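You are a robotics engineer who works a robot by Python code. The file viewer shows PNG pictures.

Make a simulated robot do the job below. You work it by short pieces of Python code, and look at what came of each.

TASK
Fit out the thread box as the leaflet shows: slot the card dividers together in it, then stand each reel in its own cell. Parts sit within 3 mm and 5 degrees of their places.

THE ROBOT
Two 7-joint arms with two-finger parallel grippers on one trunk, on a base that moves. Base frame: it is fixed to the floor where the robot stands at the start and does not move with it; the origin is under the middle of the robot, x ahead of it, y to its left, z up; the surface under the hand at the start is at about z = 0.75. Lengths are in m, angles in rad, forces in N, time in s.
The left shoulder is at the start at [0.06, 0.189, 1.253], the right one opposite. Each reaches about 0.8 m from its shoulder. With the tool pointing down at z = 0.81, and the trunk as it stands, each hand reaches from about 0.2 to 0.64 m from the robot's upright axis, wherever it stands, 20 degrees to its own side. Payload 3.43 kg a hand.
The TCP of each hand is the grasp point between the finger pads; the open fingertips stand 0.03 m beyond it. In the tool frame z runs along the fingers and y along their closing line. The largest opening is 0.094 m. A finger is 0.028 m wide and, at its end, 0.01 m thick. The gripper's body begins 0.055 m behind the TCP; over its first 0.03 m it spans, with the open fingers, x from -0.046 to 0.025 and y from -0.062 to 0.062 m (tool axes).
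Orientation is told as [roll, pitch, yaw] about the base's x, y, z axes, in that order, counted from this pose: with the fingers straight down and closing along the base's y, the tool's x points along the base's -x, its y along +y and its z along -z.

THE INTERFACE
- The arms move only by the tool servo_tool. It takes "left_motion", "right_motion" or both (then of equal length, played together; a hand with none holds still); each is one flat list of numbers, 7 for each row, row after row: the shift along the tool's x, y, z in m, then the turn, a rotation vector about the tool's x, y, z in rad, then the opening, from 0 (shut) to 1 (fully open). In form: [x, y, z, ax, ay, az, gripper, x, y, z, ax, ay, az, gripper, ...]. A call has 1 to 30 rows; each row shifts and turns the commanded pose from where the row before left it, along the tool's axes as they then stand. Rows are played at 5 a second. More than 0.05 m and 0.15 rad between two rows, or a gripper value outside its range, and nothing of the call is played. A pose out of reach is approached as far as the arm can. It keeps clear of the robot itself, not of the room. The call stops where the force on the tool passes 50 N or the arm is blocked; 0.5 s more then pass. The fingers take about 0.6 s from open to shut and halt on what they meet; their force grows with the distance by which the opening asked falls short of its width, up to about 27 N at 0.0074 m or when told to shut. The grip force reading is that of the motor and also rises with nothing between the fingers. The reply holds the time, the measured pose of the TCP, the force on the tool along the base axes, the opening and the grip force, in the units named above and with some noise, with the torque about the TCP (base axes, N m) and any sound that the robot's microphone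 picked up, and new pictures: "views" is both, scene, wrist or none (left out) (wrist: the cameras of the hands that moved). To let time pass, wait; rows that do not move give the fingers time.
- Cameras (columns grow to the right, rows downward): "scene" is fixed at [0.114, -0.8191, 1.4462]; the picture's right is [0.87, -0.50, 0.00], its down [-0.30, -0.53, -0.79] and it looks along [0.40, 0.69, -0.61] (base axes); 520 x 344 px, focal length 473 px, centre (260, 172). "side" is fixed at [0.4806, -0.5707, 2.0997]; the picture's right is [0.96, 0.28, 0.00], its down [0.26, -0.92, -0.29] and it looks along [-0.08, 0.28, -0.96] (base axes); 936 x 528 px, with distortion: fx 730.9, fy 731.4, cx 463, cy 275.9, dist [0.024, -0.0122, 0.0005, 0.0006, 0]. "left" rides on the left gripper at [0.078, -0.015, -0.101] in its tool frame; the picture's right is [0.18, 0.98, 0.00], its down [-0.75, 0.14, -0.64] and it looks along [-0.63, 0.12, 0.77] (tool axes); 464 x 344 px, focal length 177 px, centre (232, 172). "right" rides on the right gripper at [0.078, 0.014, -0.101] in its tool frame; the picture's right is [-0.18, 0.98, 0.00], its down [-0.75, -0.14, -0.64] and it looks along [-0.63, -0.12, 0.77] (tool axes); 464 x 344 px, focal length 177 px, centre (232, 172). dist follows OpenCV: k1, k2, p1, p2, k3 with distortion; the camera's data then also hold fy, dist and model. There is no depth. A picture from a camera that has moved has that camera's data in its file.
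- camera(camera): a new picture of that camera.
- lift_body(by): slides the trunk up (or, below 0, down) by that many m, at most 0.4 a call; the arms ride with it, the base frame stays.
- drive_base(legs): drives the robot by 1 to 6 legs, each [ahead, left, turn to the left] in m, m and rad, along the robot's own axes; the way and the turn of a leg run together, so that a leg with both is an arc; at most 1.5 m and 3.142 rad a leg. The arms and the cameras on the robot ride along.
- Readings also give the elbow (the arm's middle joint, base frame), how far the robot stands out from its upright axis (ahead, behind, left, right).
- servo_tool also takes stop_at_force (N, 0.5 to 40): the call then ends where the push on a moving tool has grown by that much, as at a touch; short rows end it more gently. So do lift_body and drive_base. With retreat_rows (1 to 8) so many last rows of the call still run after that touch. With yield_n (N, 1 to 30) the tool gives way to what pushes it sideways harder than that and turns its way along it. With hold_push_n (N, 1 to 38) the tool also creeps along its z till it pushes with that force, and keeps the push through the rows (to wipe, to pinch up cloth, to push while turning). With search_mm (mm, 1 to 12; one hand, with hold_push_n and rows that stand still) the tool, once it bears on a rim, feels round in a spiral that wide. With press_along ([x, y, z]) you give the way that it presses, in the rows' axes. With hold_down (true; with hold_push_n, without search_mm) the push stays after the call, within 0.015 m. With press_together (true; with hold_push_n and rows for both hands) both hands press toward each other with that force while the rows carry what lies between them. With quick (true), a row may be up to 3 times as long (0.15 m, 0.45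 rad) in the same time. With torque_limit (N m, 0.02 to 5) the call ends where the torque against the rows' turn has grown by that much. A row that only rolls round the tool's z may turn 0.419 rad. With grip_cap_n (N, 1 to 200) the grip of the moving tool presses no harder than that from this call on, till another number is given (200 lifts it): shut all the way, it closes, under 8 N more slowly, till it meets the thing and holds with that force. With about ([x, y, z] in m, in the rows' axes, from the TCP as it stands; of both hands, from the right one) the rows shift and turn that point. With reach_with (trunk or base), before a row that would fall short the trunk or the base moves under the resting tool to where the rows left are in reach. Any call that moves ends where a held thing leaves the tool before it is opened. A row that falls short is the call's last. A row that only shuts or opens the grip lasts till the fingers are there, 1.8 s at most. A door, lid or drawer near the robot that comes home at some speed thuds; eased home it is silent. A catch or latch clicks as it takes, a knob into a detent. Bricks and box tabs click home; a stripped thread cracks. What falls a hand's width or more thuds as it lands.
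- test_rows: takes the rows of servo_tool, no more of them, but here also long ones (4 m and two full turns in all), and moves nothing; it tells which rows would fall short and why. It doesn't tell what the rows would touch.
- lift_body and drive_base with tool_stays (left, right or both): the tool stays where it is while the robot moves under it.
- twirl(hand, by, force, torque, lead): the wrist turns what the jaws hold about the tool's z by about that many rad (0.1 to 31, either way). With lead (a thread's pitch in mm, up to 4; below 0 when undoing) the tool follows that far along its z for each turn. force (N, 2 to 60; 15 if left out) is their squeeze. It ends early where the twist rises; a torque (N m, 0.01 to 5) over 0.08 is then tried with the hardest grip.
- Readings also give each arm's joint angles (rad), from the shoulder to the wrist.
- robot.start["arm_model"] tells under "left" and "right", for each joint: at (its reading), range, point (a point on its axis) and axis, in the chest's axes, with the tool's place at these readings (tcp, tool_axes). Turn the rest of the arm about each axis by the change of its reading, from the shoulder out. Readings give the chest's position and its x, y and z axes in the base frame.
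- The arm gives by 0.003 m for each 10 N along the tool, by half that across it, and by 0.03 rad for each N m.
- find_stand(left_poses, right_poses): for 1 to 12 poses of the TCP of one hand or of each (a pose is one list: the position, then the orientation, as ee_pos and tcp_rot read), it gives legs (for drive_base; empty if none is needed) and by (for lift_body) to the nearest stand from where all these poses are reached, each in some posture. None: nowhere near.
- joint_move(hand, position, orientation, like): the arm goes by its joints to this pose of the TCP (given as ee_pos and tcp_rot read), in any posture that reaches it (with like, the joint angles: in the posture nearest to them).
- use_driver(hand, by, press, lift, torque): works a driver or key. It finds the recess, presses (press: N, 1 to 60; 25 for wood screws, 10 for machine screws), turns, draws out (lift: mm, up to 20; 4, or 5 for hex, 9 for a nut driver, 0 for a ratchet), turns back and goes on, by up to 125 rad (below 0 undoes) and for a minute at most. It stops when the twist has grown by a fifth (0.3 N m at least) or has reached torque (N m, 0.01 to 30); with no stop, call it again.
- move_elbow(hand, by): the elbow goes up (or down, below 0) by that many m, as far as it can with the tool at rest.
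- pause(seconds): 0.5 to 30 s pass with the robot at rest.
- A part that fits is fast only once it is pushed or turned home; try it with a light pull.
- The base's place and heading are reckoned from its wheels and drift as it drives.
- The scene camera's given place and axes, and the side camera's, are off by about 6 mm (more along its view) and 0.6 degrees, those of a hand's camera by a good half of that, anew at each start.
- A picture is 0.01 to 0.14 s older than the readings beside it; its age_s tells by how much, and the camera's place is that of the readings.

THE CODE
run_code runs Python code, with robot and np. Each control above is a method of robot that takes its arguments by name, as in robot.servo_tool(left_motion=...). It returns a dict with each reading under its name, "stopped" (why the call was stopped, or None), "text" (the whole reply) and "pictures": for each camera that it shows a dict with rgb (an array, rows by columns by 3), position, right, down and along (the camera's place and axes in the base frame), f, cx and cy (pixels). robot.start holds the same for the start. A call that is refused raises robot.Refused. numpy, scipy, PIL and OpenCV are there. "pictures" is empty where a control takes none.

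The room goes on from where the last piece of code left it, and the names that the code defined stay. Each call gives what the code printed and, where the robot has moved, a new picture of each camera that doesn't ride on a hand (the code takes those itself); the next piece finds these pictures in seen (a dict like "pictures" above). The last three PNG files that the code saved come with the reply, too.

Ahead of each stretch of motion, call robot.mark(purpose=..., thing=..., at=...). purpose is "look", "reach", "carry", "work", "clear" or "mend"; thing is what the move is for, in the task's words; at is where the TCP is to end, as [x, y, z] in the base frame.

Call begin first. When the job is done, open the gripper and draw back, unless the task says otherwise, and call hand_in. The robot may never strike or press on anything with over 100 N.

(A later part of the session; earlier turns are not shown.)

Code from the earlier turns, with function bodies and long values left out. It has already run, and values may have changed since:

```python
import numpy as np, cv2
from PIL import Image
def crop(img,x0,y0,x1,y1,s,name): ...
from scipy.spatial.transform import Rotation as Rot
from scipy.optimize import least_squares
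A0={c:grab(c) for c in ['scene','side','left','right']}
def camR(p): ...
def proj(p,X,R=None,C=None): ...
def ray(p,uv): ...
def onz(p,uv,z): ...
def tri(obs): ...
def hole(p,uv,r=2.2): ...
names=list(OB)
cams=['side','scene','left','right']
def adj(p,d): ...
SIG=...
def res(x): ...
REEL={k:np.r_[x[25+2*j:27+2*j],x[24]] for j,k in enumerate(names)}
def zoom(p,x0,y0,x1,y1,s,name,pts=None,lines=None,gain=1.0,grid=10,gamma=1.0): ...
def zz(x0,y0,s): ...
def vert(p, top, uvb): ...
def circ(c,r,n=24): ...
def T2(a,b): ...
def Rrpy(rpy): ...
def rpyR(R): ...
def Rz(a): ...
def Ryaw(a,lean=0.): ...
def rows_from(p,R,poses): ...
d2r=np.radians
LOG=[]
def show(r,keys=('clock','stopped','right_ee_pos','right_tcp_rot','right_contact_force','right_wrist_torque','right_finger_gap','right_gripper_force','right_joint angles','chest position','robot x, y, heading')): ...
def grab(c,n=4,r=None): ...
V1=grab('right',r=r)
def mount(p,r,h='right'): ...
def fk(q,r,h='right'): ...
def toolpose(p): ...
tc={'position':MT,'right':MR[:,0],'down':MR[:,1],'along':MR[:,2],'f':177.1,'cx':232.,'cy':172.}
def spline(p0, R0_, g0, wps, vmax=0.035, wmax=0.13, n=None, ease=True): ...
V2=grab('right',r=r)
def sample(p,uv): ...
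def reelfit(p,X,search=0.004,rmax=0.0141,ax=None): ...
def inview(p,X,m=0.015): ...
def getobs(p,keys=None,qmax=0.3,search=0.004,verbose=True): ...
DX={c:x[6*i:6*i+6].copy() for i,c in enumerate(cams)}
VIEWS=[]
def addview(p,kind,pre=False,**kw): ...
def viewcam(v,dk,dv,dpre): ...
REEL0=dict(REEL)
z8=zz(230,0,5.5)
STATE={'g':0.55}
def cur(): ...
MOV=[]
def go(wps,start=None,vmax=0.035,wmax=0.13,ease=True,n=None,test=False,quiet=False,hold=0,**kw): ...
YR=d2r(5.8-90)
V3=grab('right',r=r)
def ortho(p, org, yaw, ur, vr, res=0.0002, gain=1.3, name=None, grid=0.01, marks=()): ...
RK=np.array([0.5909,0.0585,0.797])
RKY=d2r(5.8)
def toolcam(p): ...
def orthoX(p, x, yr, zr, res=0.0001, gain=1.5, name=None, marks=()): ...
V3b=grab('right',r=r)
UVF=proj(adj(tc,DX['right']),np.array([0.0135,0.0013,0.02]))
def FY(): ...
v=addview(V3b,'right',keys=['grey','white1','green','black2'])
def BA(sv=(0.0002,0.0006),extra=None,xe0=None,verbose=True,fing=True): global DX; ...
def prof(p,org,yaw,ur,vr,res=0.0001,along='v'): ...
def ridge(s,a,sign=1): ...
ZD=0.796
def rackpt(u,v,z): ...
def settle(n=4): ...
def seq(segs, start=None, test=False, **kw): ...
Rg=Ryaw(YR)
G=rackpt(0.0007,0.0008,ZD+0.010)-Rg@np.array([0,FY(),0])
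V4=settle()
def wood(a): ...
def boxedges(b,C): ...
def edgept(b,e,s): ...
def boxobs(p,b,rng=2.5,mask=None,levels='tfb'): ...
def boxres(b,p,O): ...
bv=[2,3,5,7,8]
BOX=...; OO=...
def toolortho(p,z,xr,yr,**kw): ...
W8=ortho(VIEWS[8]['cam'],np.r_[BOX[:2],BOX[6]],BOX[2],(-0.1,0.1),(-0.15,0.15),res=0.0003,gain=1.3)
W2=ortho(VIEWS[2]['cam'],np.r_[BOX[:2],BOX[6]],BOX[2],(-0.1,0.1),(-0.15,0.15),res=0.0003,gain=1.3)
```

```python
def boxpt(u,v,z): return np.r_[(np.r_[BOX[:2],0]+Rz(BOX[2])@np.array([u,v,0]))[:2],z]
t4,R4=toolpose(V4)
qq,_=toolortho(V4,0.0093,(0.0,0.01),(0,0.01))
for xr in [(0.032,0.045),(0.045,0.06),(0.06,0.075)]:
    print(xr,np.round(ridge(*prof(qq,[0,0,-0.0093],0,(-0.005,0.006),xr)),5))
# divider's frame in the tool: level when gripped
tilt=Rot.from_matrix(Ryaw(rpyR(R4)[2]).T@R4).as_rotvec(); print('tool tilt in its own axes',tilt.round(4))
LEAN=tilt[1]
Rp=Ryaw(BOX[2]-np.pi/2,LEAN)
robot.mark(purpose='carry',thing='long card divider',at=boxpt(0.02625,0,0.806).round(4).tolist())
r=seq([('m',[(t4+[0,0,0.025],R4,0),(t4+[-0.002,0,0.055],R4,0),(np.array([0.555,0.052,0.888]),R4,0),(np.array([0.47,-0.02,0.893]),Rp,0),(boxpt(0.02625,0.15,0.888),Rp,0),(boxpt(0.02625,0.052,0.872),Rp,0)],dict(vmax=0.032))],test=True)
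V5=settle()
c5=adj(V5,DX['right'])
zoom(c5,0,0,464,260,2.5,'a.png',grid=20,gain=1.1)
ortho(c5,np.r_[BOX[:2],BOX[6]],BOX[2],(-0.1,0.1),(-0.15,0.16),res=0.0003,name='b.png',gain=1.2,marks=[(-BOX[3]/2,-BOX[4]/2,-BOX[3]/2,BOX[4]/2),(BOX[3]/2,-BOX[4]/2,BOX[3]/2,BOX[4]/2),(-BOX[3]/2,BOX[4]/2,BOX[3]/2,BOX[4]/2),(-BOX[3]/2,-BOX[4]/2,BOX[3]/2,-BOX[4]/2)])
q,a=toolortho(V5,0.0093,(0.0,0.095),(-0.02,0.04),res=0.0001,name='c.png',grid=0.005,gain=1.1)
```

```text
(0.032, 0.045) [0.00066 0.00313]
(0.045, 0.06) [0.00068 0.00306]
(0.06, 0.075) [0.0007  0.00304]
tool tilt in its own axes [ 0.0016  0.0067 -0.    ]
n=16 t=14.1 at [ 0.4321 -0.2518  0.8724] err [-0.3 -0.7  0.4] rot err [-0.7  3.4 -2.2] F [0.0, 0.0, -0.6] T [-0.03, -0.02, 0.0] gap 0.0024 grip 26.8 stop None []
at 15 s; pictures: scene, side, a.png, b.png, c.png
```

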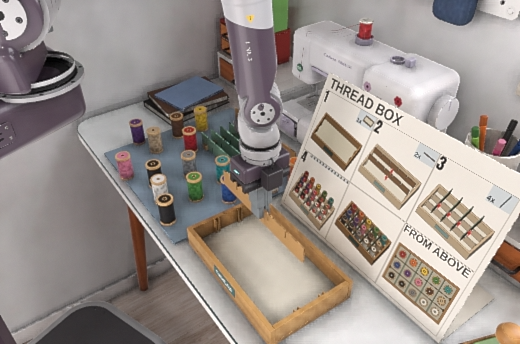

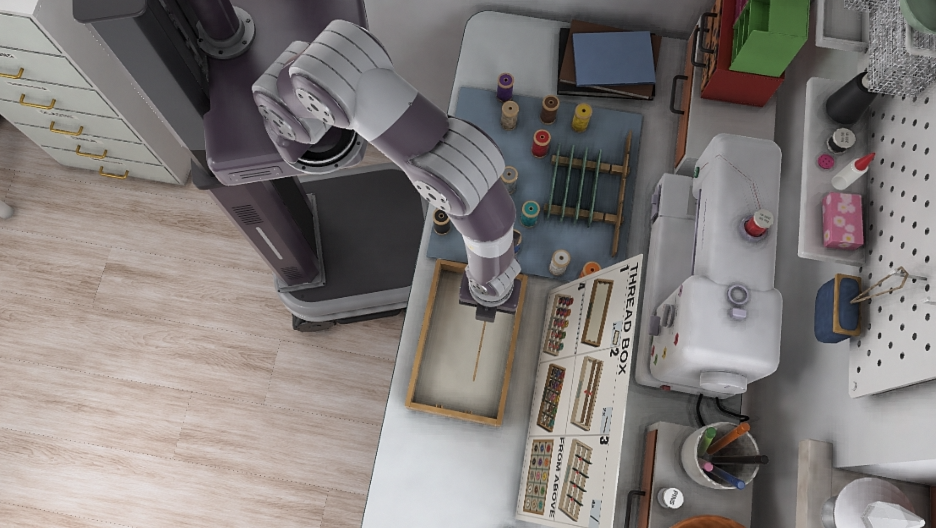

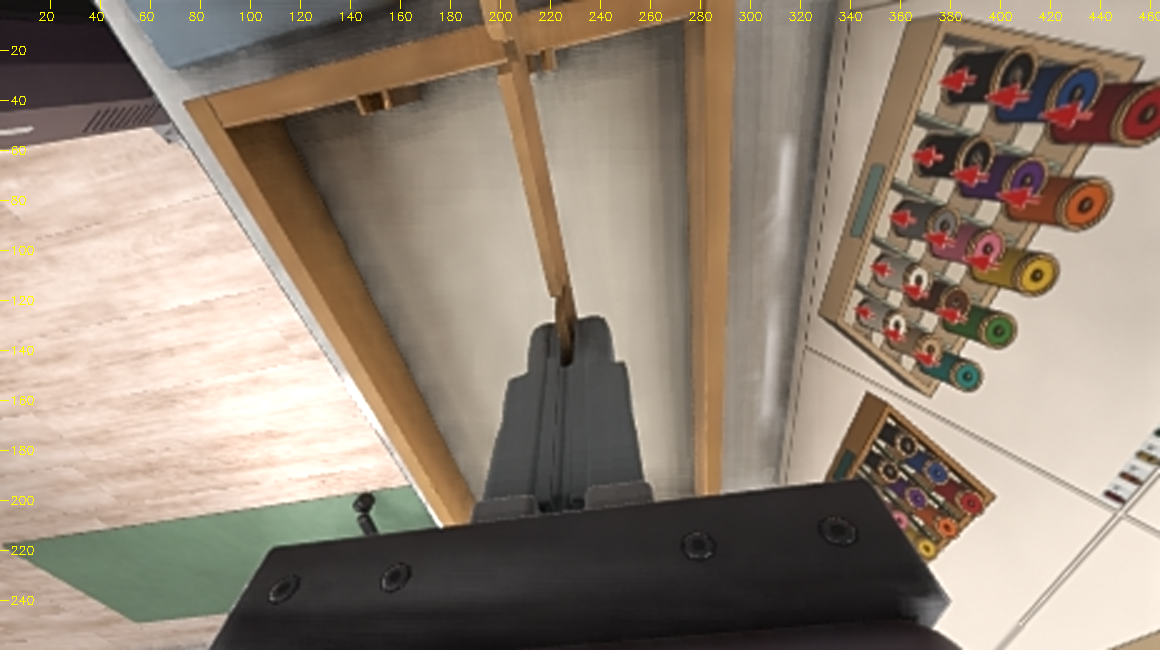

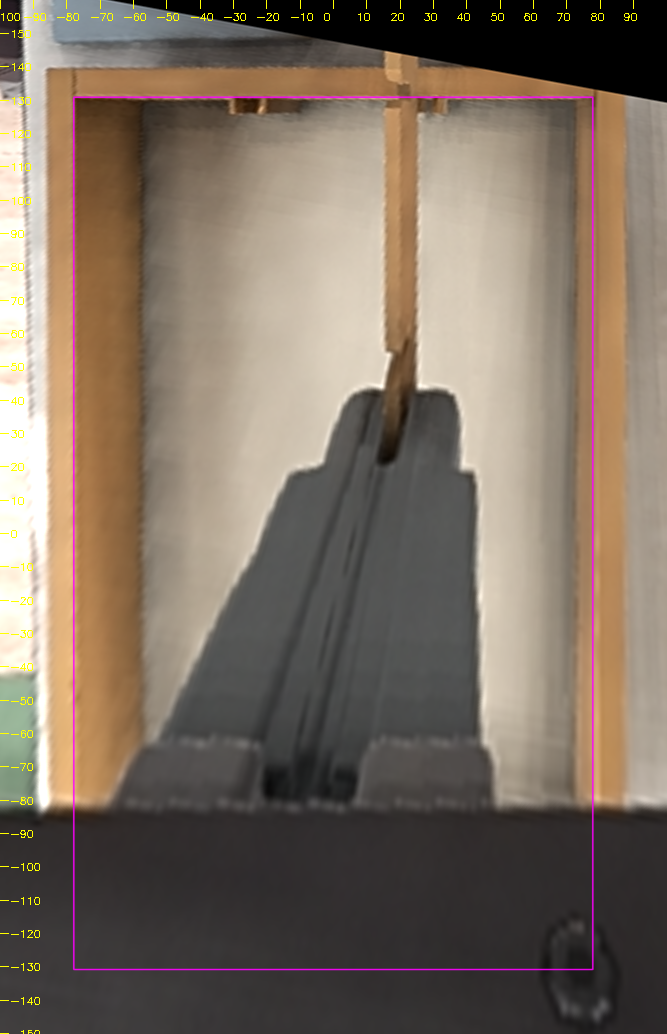

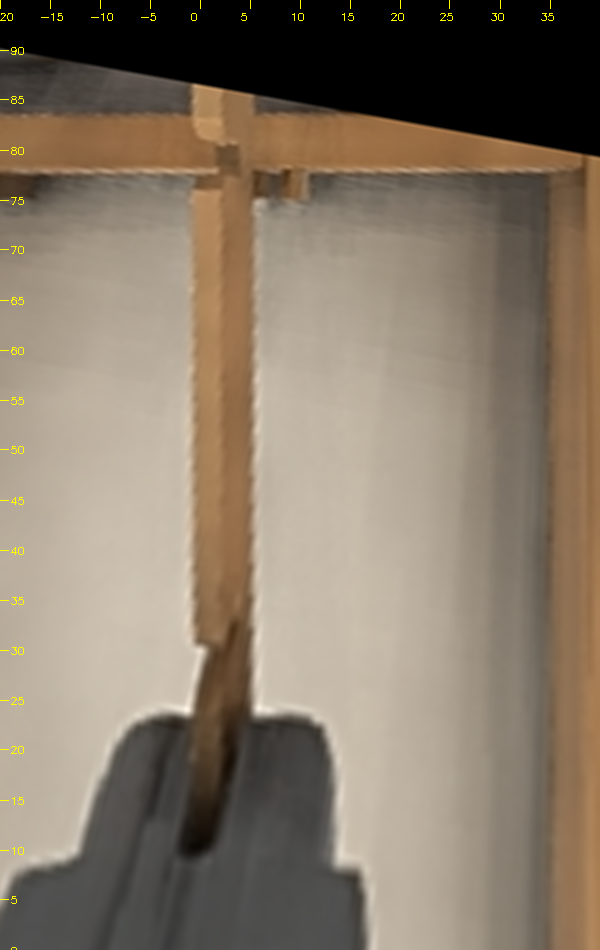

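```python
VIEWS.append(dict(p=V5,kind='right',pre=False,obs={},cam=c5))
S5={c:grab(c) for c in('side','scene')}
BV=[2,3,5,7,8,10]
def boxBA(BV,its=2,verbose=True):
    global BOX
    for it in range(its):
        OO={i:boxobs(VIEWS[i]['cam'],BOX,rng=1.5,levels='t') for i in BV}
        def ex(b,dk,cs): return np.concatenate([boxres(np.r_[b,BOX[7:]],cs[i],O)/0.4 for i,O in OO.items() if O])
        b,sd_=BA(extra=ex,xe0=BOX[:7],verbose=verbose and it==its-1); BOX=np.r_[b,BOX[7:]]
    print('BOX',BOX.round(4),np.degrees(BOX[2]).round(2),'+-',(sd_*1e3).round(2))
    if verbose:
      for i,O in OO.items():
        if not O: continue
        rr=boxres(BOX,VIEWS[i]['cam'],O)
        print(i,[(e[:3],sum(o[0]==e for o in O),round(float(np.median(rr[[o[0]==e for o in O]])),2)) for e in sorted(set(o[0] for o in O))])
boxBA(BV);REEL.update(REEL0)
c5=VIEWS[10]['cam']
ortho(c5,np.r_[BOX[:2],BOX[6]],BOX[2],(-0.09,0.09),(0.1,0.15),res=0.00012,name='a.png',gain=1.2,grid=0.005,marks=[(-BOX[3]/2,-BOX[4]/2,-BOX[3]/2,BOX[4]/2),(BOX[3]/2,-BOX[4]/2,BOX[3]/2,BOX[4]/2),(-BOX[3]/2,BOX[4]/2,BOX[3]/2,BOX[4]/2),(-0.02625,0.11,-0.02625,0.124),(0.02625,0.11,0.02625,0.124)])
t5,R5=toolpose(V5)
def divlines(t,R,L=0.259,ztop=0.0093,H=0.035,x0=0.0,y0=0.0006,lean=0.0,slots=(-0.07875,-0.02625,0.02625,0.07875)):
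    Q=R@Rot.from_rotvec([0,-lean,0]).as_matrix()
    f=lambda x,z:t+Q@np.array([x0+x,y0,ztop+z])
    return [(f(-L/2,0),f(L/2,0)),(f(-L/2,H),f(L/2,H)),(f(-L/2,0),f(-L/2,H)),(f(L/2,0),f(L/2,H))]+[(f(s_,-0.008),f(s_,-0.002)) for s_ in slots]
SC5=adj(S5['scene'],DX['scene']);SD5=adj(S5['side'],DX['side'])
zoom(SC5,210,160,320,275,10,'b.png',lines=divlines(t5,R5,lean=LEAN))
zoom(SD5,450,300,520,400,10,'c.png',lines=divlines(t5,R5,lean=LEAN)[2:3],gain=1.3)
```

```text
cost 161.7 z 0.8195 +- 1.5 pre [ 1.3 -0.6  2.1] FY 0.22
side [ 0.2  4.5 -2.6] [ 0.06 -0.13 -0.13] +- [2.4 2.1 2. ] [0.09 0.1  0.06]
scene [2.  1.  5.7] [-0.47 -0.61  0.03] +- [1.1 1.4 1.4] [0.05 0.06 0.05]
left [ 0.4  1.9 12.7] [ 0.19  0.17 -0.44] +- [1.2 2.  1.7] [0.3  0.15 0.12]
right [0.6 0.5 1.3] [-0.4   0.38 -0.34] +- [0.3 1.  1.2] [0.05 0.05 0.05]
0 side 14 rms 0.04 
1 scene 8 rms 0.07 
2 side 11 rms 0.03 
3 scene 14 rms 0.08 
4 left 9 rms 0.08 [ 0.   0.1 -0.   0.2 -0.  -0. ]
5 right 6 rms 0.06 [-0.  -0.1 -0.   0.2  0.8  0.1]
6 left 7 rms 0.09 [ 0.  -0.3  0.1 -0.8 -0.1  0.3]
7 right 12 rms 0.04 [-0.1  0.3 -0.1 -1.2 -0.4  0.4]
8 right 5 rms 0.06 [ 0.2  0.3 -0.7 -0.6 -0.9 -1.7]
9 right 5 rms 0.06 [ 0.1 -0.  -0.2 -0.  -0.4  0.1]
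10 right 0 rms 0.0 [-0.1 -0.   0.4 -0.7  0.2  0. ]
BOX [ 0.4111 -0.3053  0.0855  0.1557  0.2616  0.0091  0.797   0.7605  0.7543] 4.9 +- [0.29 0.3  1.11 0.28 0.31 0.15 1.54]
2 [((0, -1, 'out'), 60, -0.01), ((0, 1, 'out'), 56, -0.05), ((1, -1, 'in'), 22, 0.01), ((1, 1, 'out'), 35, 0.07)]
3 [((0, -1, 'in'), 54, -0.02), ((0, 1, 'out'), 59, 0.08), ((1, -1, 'in'), 18, 0.06), ((1, 1, 'out'), 36, 0.07)]
5 [((0, -1, 'in'), 37, 0.1), ((0, 1, 'out'), 40, -0.32), ((1, -1, 'out'), 11, 0.04), ((1, 1, 'out'), 14, -0.16)]
7 [((0, 1, 'out'), 37, 0.03), ((1, -1, 'out'), 10, 0.07), ((1, 1, 'in'), 16, -0.03)]
8 [((0, -1, 'out'), 60, 0.02), ((0, 1, 'out'), 57, 0.08), ((1, -1, 'out'), 7, -0.09), ((1, 1, 'in'), 20, -0.1)]
10 [((0, -1, 'out'), 52, 0.03), ((0, 1, 'out'), 52, 0.06), ((1, 1, 'out'), 21, 0.04)]
at 15 s; pictures: a.png, b.png, c.png
```

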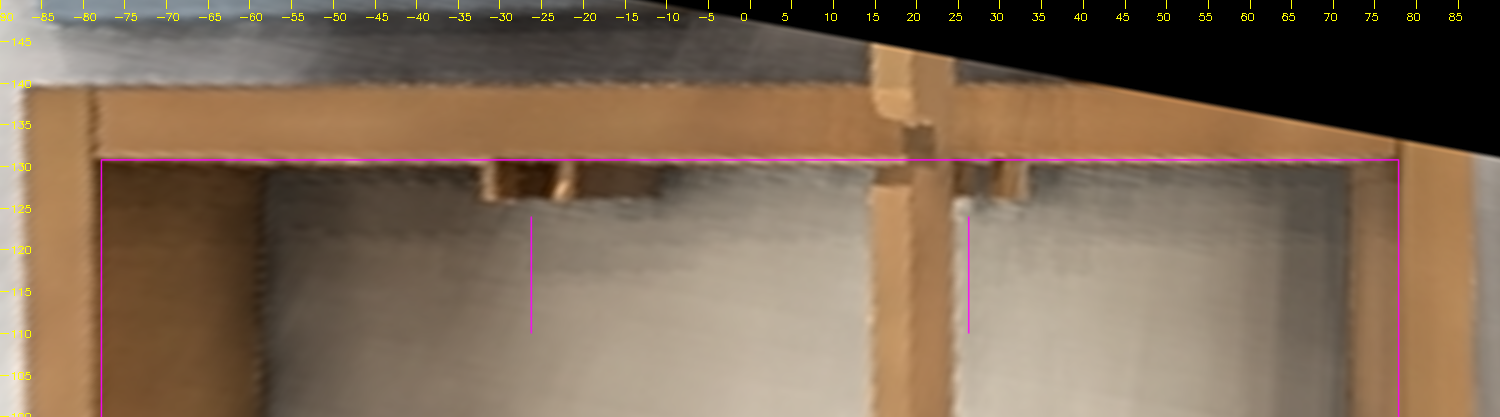

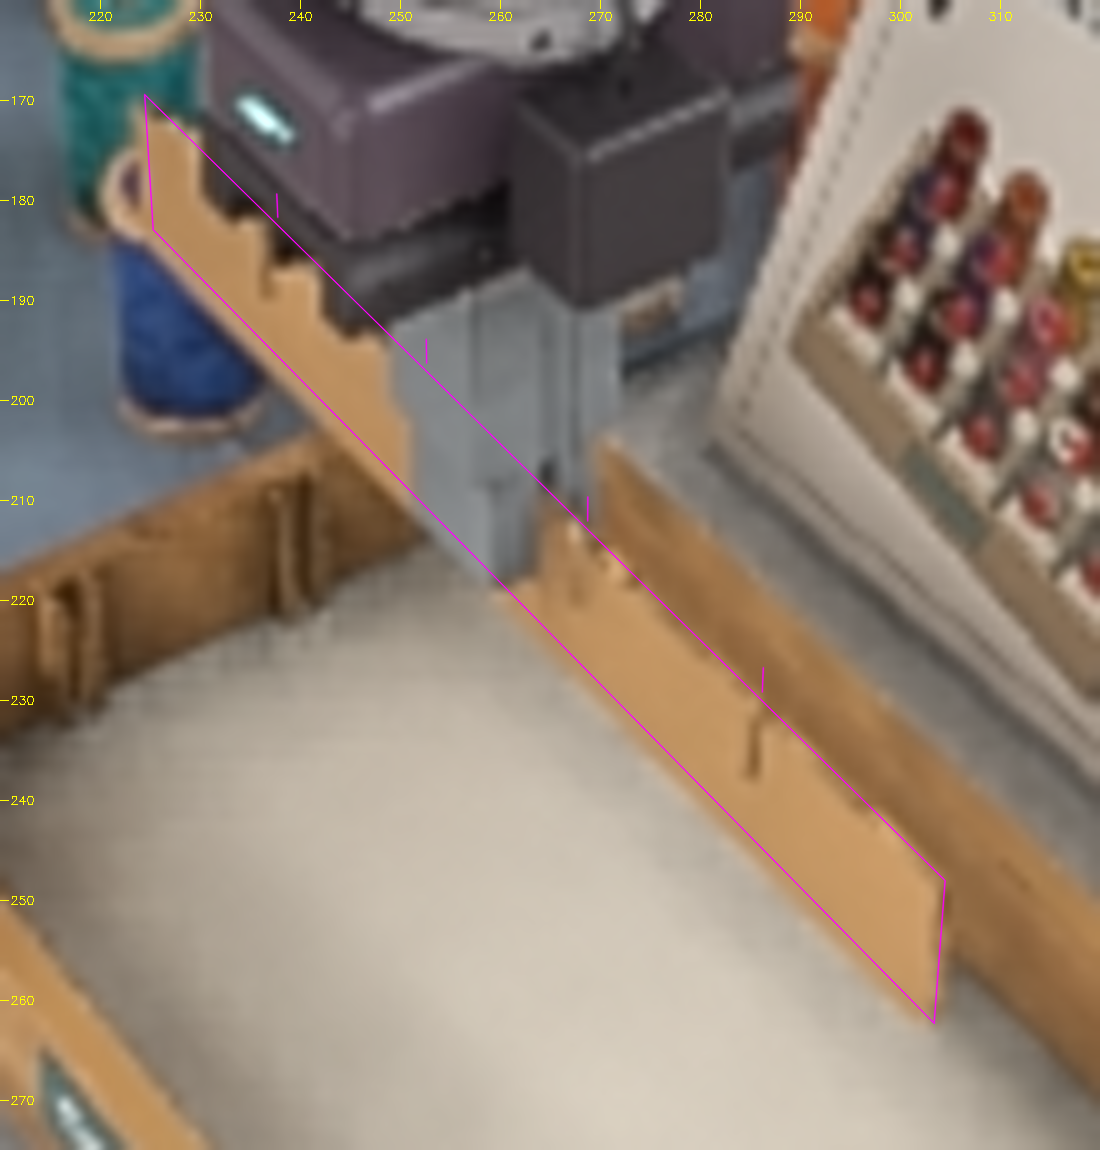

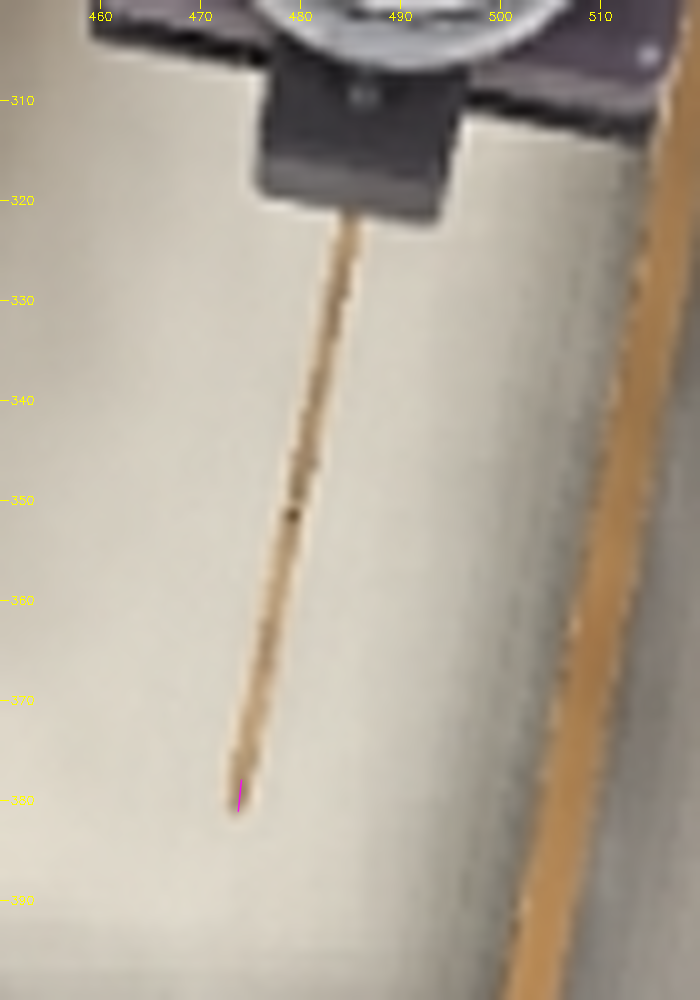

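```python
def heldlong(V,z):
    qq,_=toolortho(V,z,(0.0,0.01),(0,0.01))
    ys=[ridge(*prof(qq,[0,0,-z],0,(-0.005,0.006),xr))[0] for xr in [(0.033,0.045),(0.045,0.06),(0.06,0.074)]]
    vs,a=prof(qq,[0,0,-z],0,(ys[2]-0.0006,ys[2]+0.0007),(0.07,0.086),along='u')
    g=a.mean(1); hi=np.median(g[:30]); lo=g.min(); th=(hi+lo)/2+0.2*(hi-lo); idx=np.where(g<th)[0]
    return np.array(ys),(vs[idx[0]],vs[idx[-1]])
ys,sl=heldlong(V4,0.0093); print(ys*1e3,sl,np.mean(sl))
vs,a=prof(c5,np.r_[BOX[:2],BOX[6]],BOX[2],(-0.07,-0.04),(0.125,0.145),along='u'); w=wood(a); idx=np.where(w>(w.max()+0.15)/2)[0]; print('end wall',vs[idx[0]],vs[idx[-1]])
print(onz(VIEWS[8]['cam'],z8(1100,184),0.796),onz(VIEWS[8]['cam'],z8(143,878),0.796))
PITCH=0.0529
HX=np.mean(sl)-1.5*PITCH; HY=ys.mean(); HZ=0.0093; print('held',HX,HY)
def placepose(u,v,ztop,yaw,hx,hy,hz,lean):
    Qo=Ryaw(yaw); R=Ryaw(yaw,lean)
    return boxpt(u,v,ztop)-Qo@np.array([hx,hy,hz]),R
Ph,Rp=placepose(0.0265,0,BOX[6]+0.035+0.005,BOX[2]-np.pi/2,HX,HY,HZ,LEAN)
print(Ph)
r=seq([('m',[(Ph+[-0.001,0.012,0.012],Rp,0),(Ph,Rp,0)],dict(vmax=0.02))])
V6=settle(); t6,R6=toolpose(V6); print((t6-Ph)*1e3,Rot.from_matrix(R6@Rp.T).as_rotvec()*1e3)
c6=adj(V6,DX['right'])
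def boxonly(c,dof=(0,1,2)):
    O=boxobs(c,BOX,rng=2,levels='t')
    def f(d): b=BOX.copy(); b[:3]+=d; return np.r_[boxres(b,c,O)/0.3,d/[0.002,0.002,0.01]]
    s=least_squares(f,np.zeros(3),loss='soft_l1',x_scale=1e-3); return (s.x*1e3).round(2),{e[:3]:sum(o[0]==e for o in O) for e in set(o[0] for o in O)}
print(boxonly(c6))
S6={c:grab(c) for c in('side','scene')}
SC6=adj(S6['scene'],DX['scene']);SD6=adj(S6['side'],DX['side'])
zoom(SC6,220,185,340,305,9,'a.png')
zoom(SD6,440,330,510,430,10,'b.png',gain=1.3)
zoom(c6,0,0,464,260,2.5,'c.png',grid=20,gain=1.1)
```

```text
[0.25205943 0.23727263 0.21344339] (np.float64(0.07600000000000018), np.float64(0.08270000000000037)) 0.07935000000000028
end wall 0.125 0.1395999999999984
[0.57668276 0.18796945 0.796     ] [ 0.6049369  -0.06984269  0.796     ]
held 2.7755575615628914e-16 0.0002342584843286655
[ 0.43727597 -0.30302371  0.8462582 ]
n=4 t=16.3 at [ 0.438  -0.3023  0.8463] err [0.7 0.7 0.1] rot err [-5.1 -6.   5.4] F [0.6, 0.2, -0.4] T [0.0, 0.05, -0.02] gap 0.0024 grip 26.9 stop None []
[0.6669986  0.70910439 0.06349529] [-4.86844165 -6.0122424   5.1433523 ]
(array([ 0.38,  0.03, -2.13]), {(0, -1, 'out'): 44, (0, 1, 'out'): 47})
at 17 s; pictures: scene, side, a.png, b.png, c.png
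```

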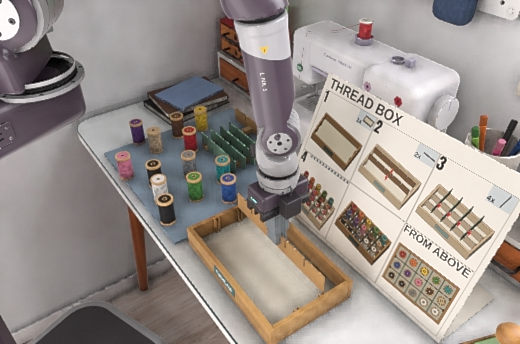

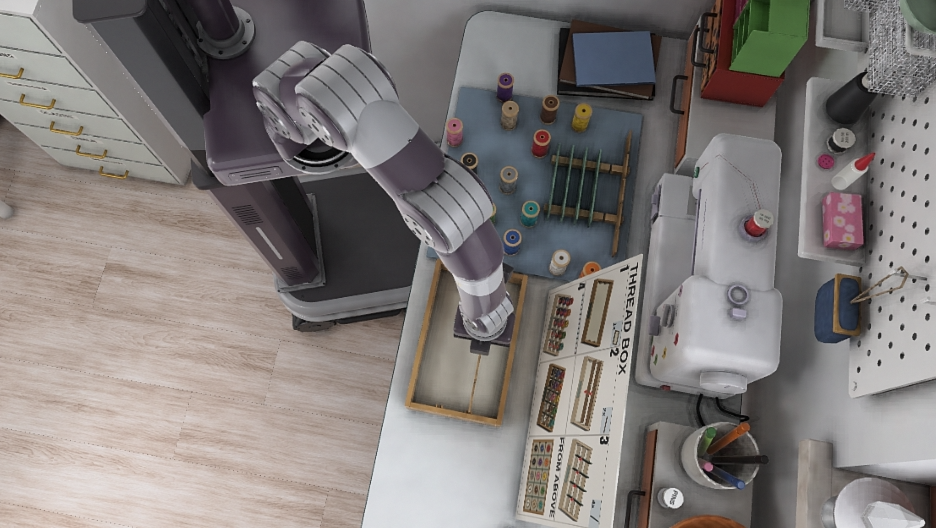

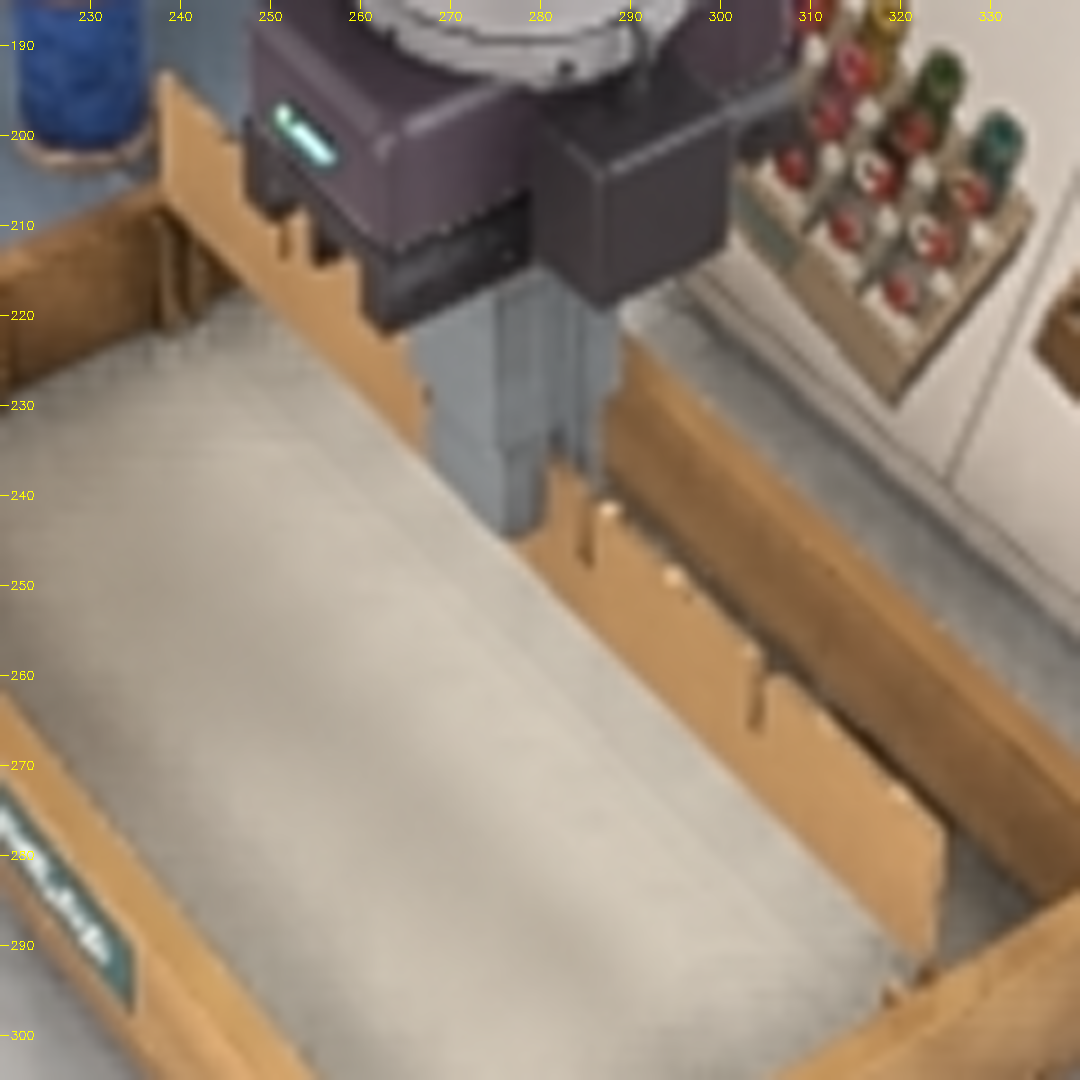

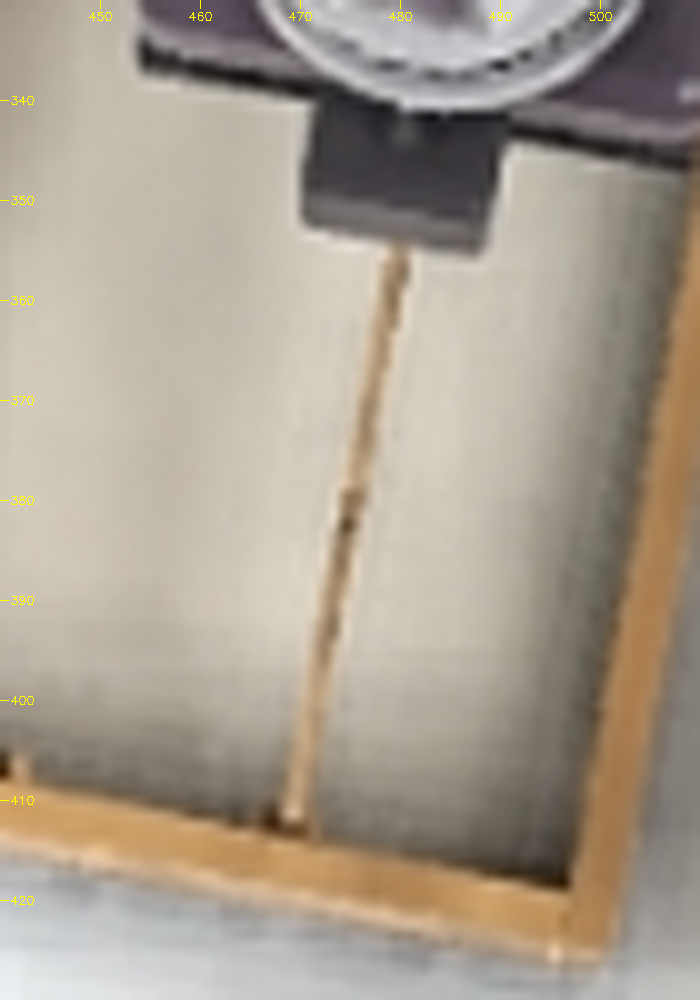

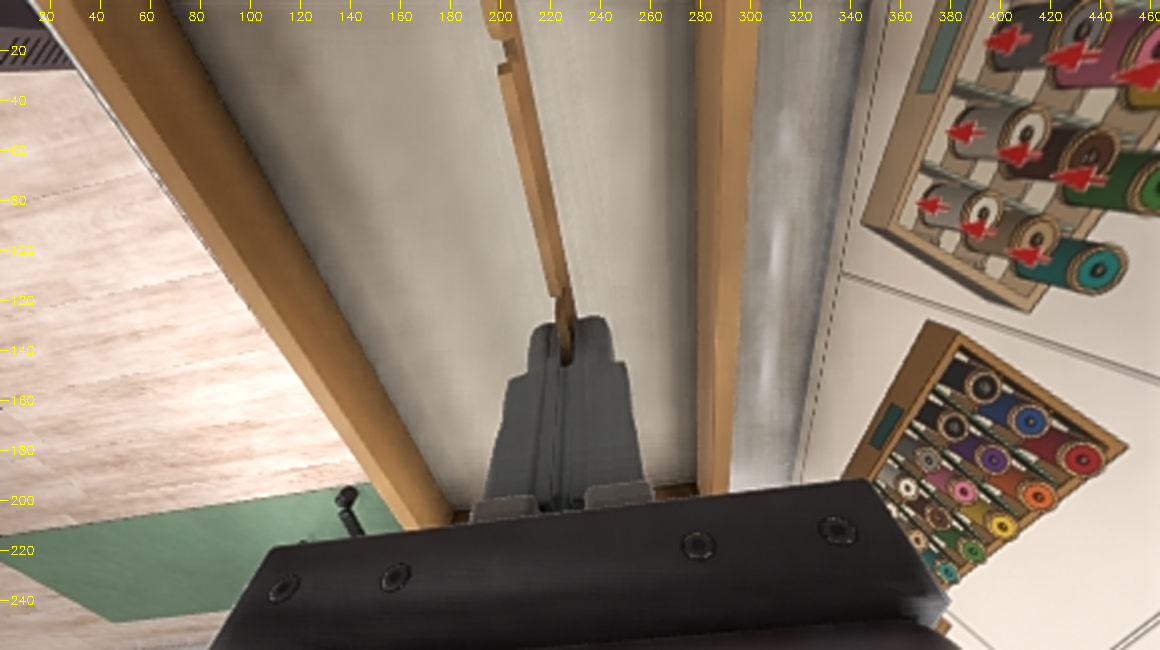

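```python
Pf=Ph.copy(); Pf[2]=0.8030
robot.mark(purpose='carry',thing='long card divider',at=Pf.round(4).tolist())
r=seq([('m',[(Ph+[0,0,-0.001],Rp,0)],dict(n=1)),('m',[(Ph+[0,0,-0.011],Rp,0)],dict(n=4,ease=False)),('m',[(Pf+[0,0,0.005],Rp,0)],dict(n=6,ease=False)),('m',[(Pf,Rp,0)],dict(n=3,ease=False))],stop_at_force=3)
V7=settle(); show(LOG[-1]); t7,R7=toolpose(V7); print(t7,Rot.from_matrix(R7@Rp.T).as_rotvec()*1e3)
S7={c:grab(c) for c in('side','scene')}
zoom(adj(S7['scene'],DX['scene']),220,185,340,305,9,'a.png')
zoom(adj(S7['side'],DX['side']),440,330,510,430,10,'b.png',gain=1.3)
zoom(V7,0,0,464,260,2.5,'c.png',grid=20,gain=1.1)
```

```text
n=14 t=20.0 at [ 0.4367 -0.3034  0.8083] err [-0.6 -0.4  5.3] rot err [-0.8  3.5 -5.3] F [-0.5, -0.2, 1.0] T [-0.09, 0.01, -0.01] gap 0.0024 grip 27.1 stop stopped in row 13 (right hand): the force on the tool changed by as much as was asked; the commanded pose now lies on the row's line, as far along as the tool got []
  clock 20.5
  stopped None
  right_ee_pos [0.436, -0.3032, 0.8079]
  right_tcp_rot [-0.001, 0.007, -1.489]
  right_contact_force [-0.1, -0.5, 1.7]
  right_wrist_torque [-0.15, 0.02, 0.02]
  right_finger_gap 0.0024
  right_gripper_force 27.0
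  right_joint angles [0.944, 0.908, 0.913, 1.19, 0.059, 0.134, 0.939]
  chest position [0.0018, -0.0, 1.2527]
  robot x, y, heading [0.001, -0.0047, 0.455]
[ 0.43684101 -0.30302477  0.80840078] [ 2.31130473 -0.53749033 -3.15812546]
at 20 s; pictures: scene, side, a.png, b.png, c.png
```

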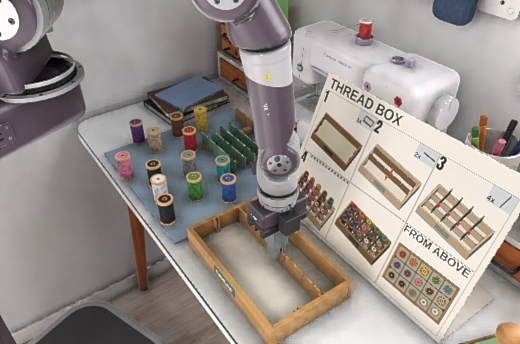

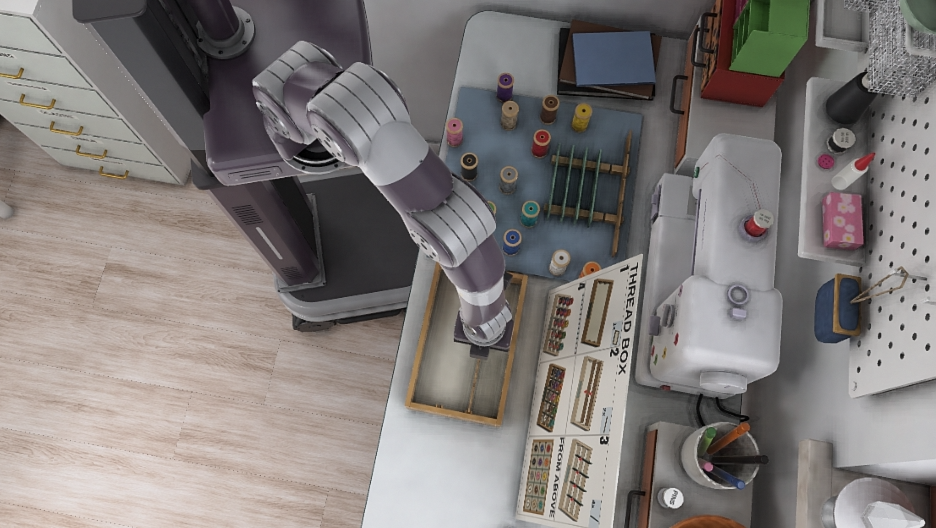

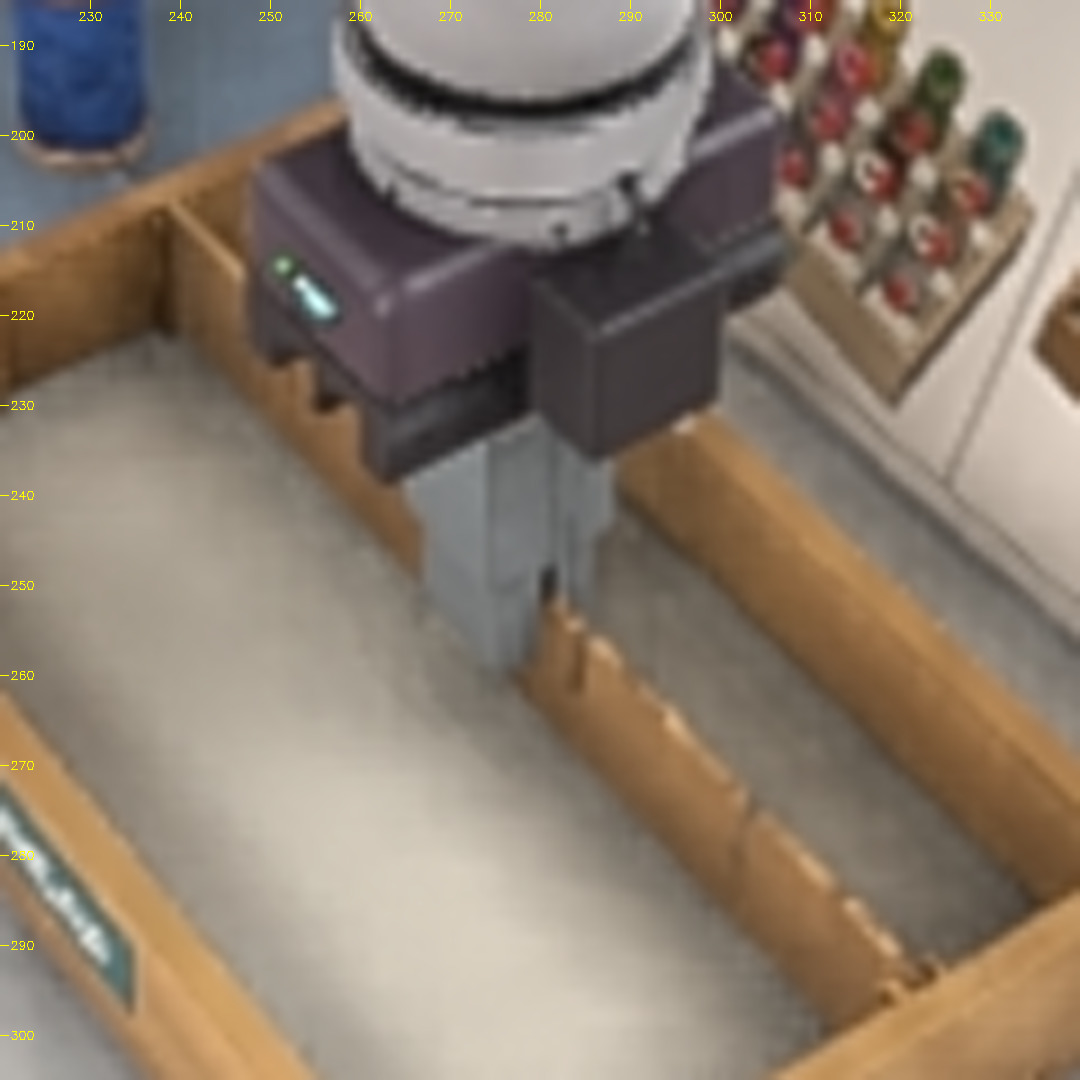

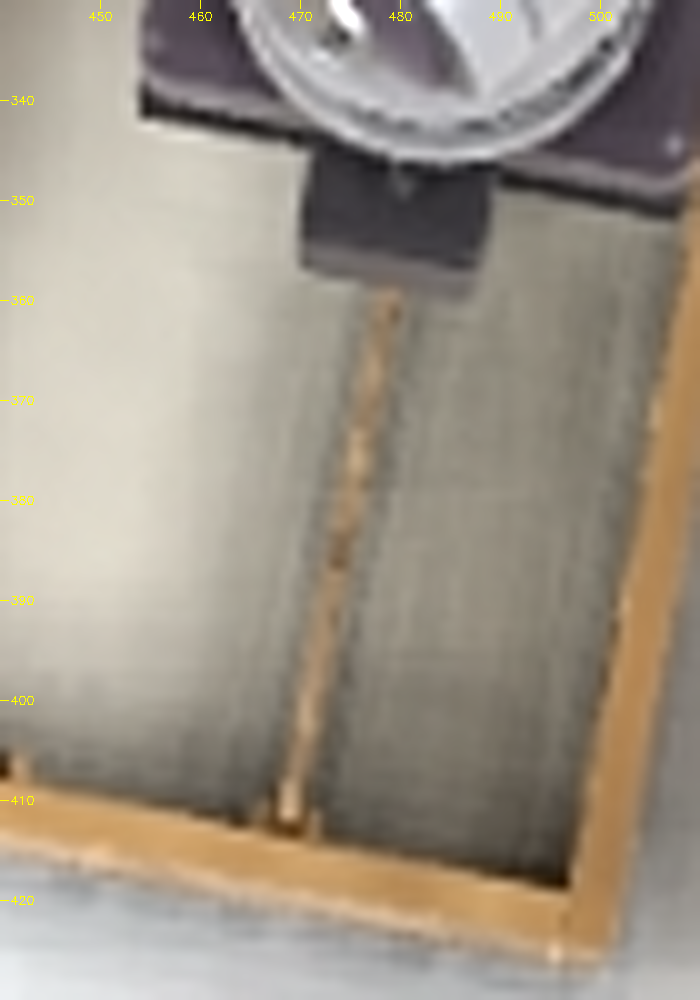

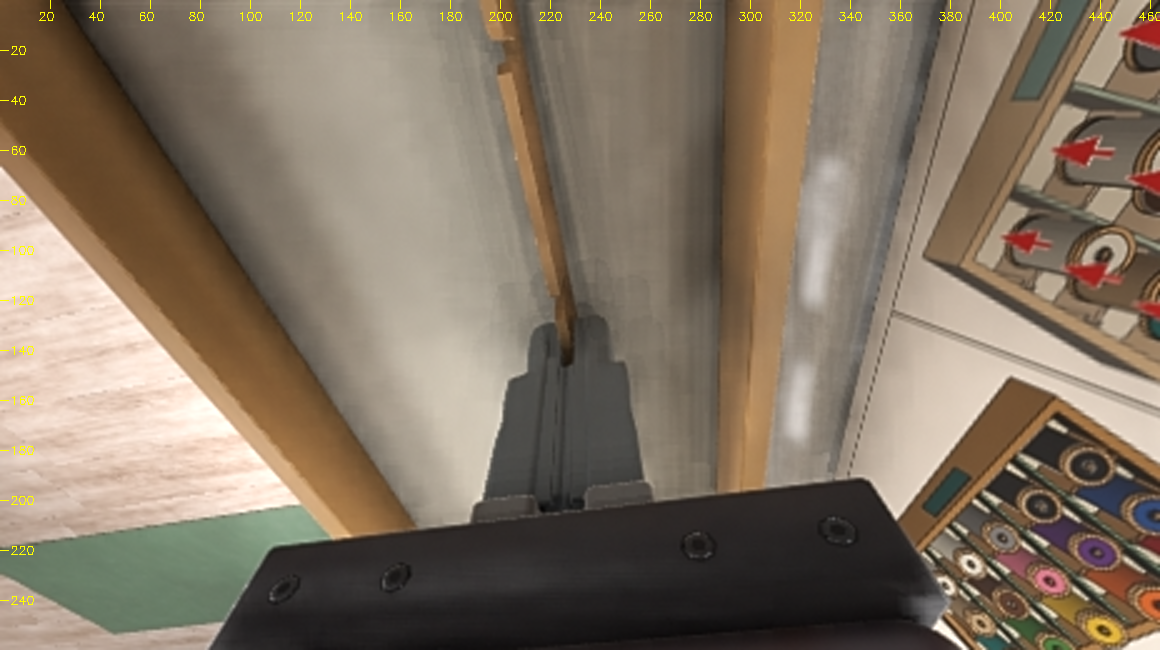

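```python
robot.mark(purpose='work',thing='long card divider',at=Pf.round(4).tolist())
t,R=cur()
r=seq([('m',[(t+[0,0,-0.007],R,0)],dict(n=5,ease=False))],stop_at_force=10)
V8=settle(); show(LOG[-1]); t8,R8=toolpose(V8); print(t8,Rot.from_matrix(R8@Rp.T).as_rotvec()*1e3)
S8={c:grab(c) for c in('side','scene')}
SC8=adj(S8['scene'],DX['scene'])
zoom(SC8,220,185,340,305,9,'a.png',lines=divlines(t8,R8,lean=LEAN,y0=-0.0013))
zoom(SC8,220,185,340,305,9,'b.png')
```

```text
n=5 t=21.9 at [ 0.4379 -0.3038  0.8079] err [ 1.  -0.7  6.5] rot err [-1.3  1.4  2.4] F [-1.1, -0.7, -0.4] T [-0.18, 0.04, 0.03] gap 0.0024 grip 27.4 stop stopped in row 4 (right hand): the force on the tool changed by as much as was asked; the commanded pose now lies on the row's line, as far along as the tool got []
  clock 22.4
  stopped None
  right_ee_pos [0.4363, -0.3038, 0.8075]
  right_tcp_rot [-0.001, 0.005, -1.488]
  right_contact_force [-1.3, -1.5, 0.5]
  right_wrist_torque [-0.14, 0.06, 0.01]
  right_finger_gap 0.0024
  right_gripper_force 26.7
  right_joint angles [0.944, 0.911, 0.909, 1.192, 0.042, 0.133, 0.955]
  chest position [0.0019, -0.0, 1.2527]
  robot x, y, heading [0.001, -0.0047, 0.455]
[ 0.43795488 -0.30397665  0.80791615] [ 0.995173    1.09429961 -0.85453507]
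at 22 s; pictures: scene, side, a.png, b.png
```

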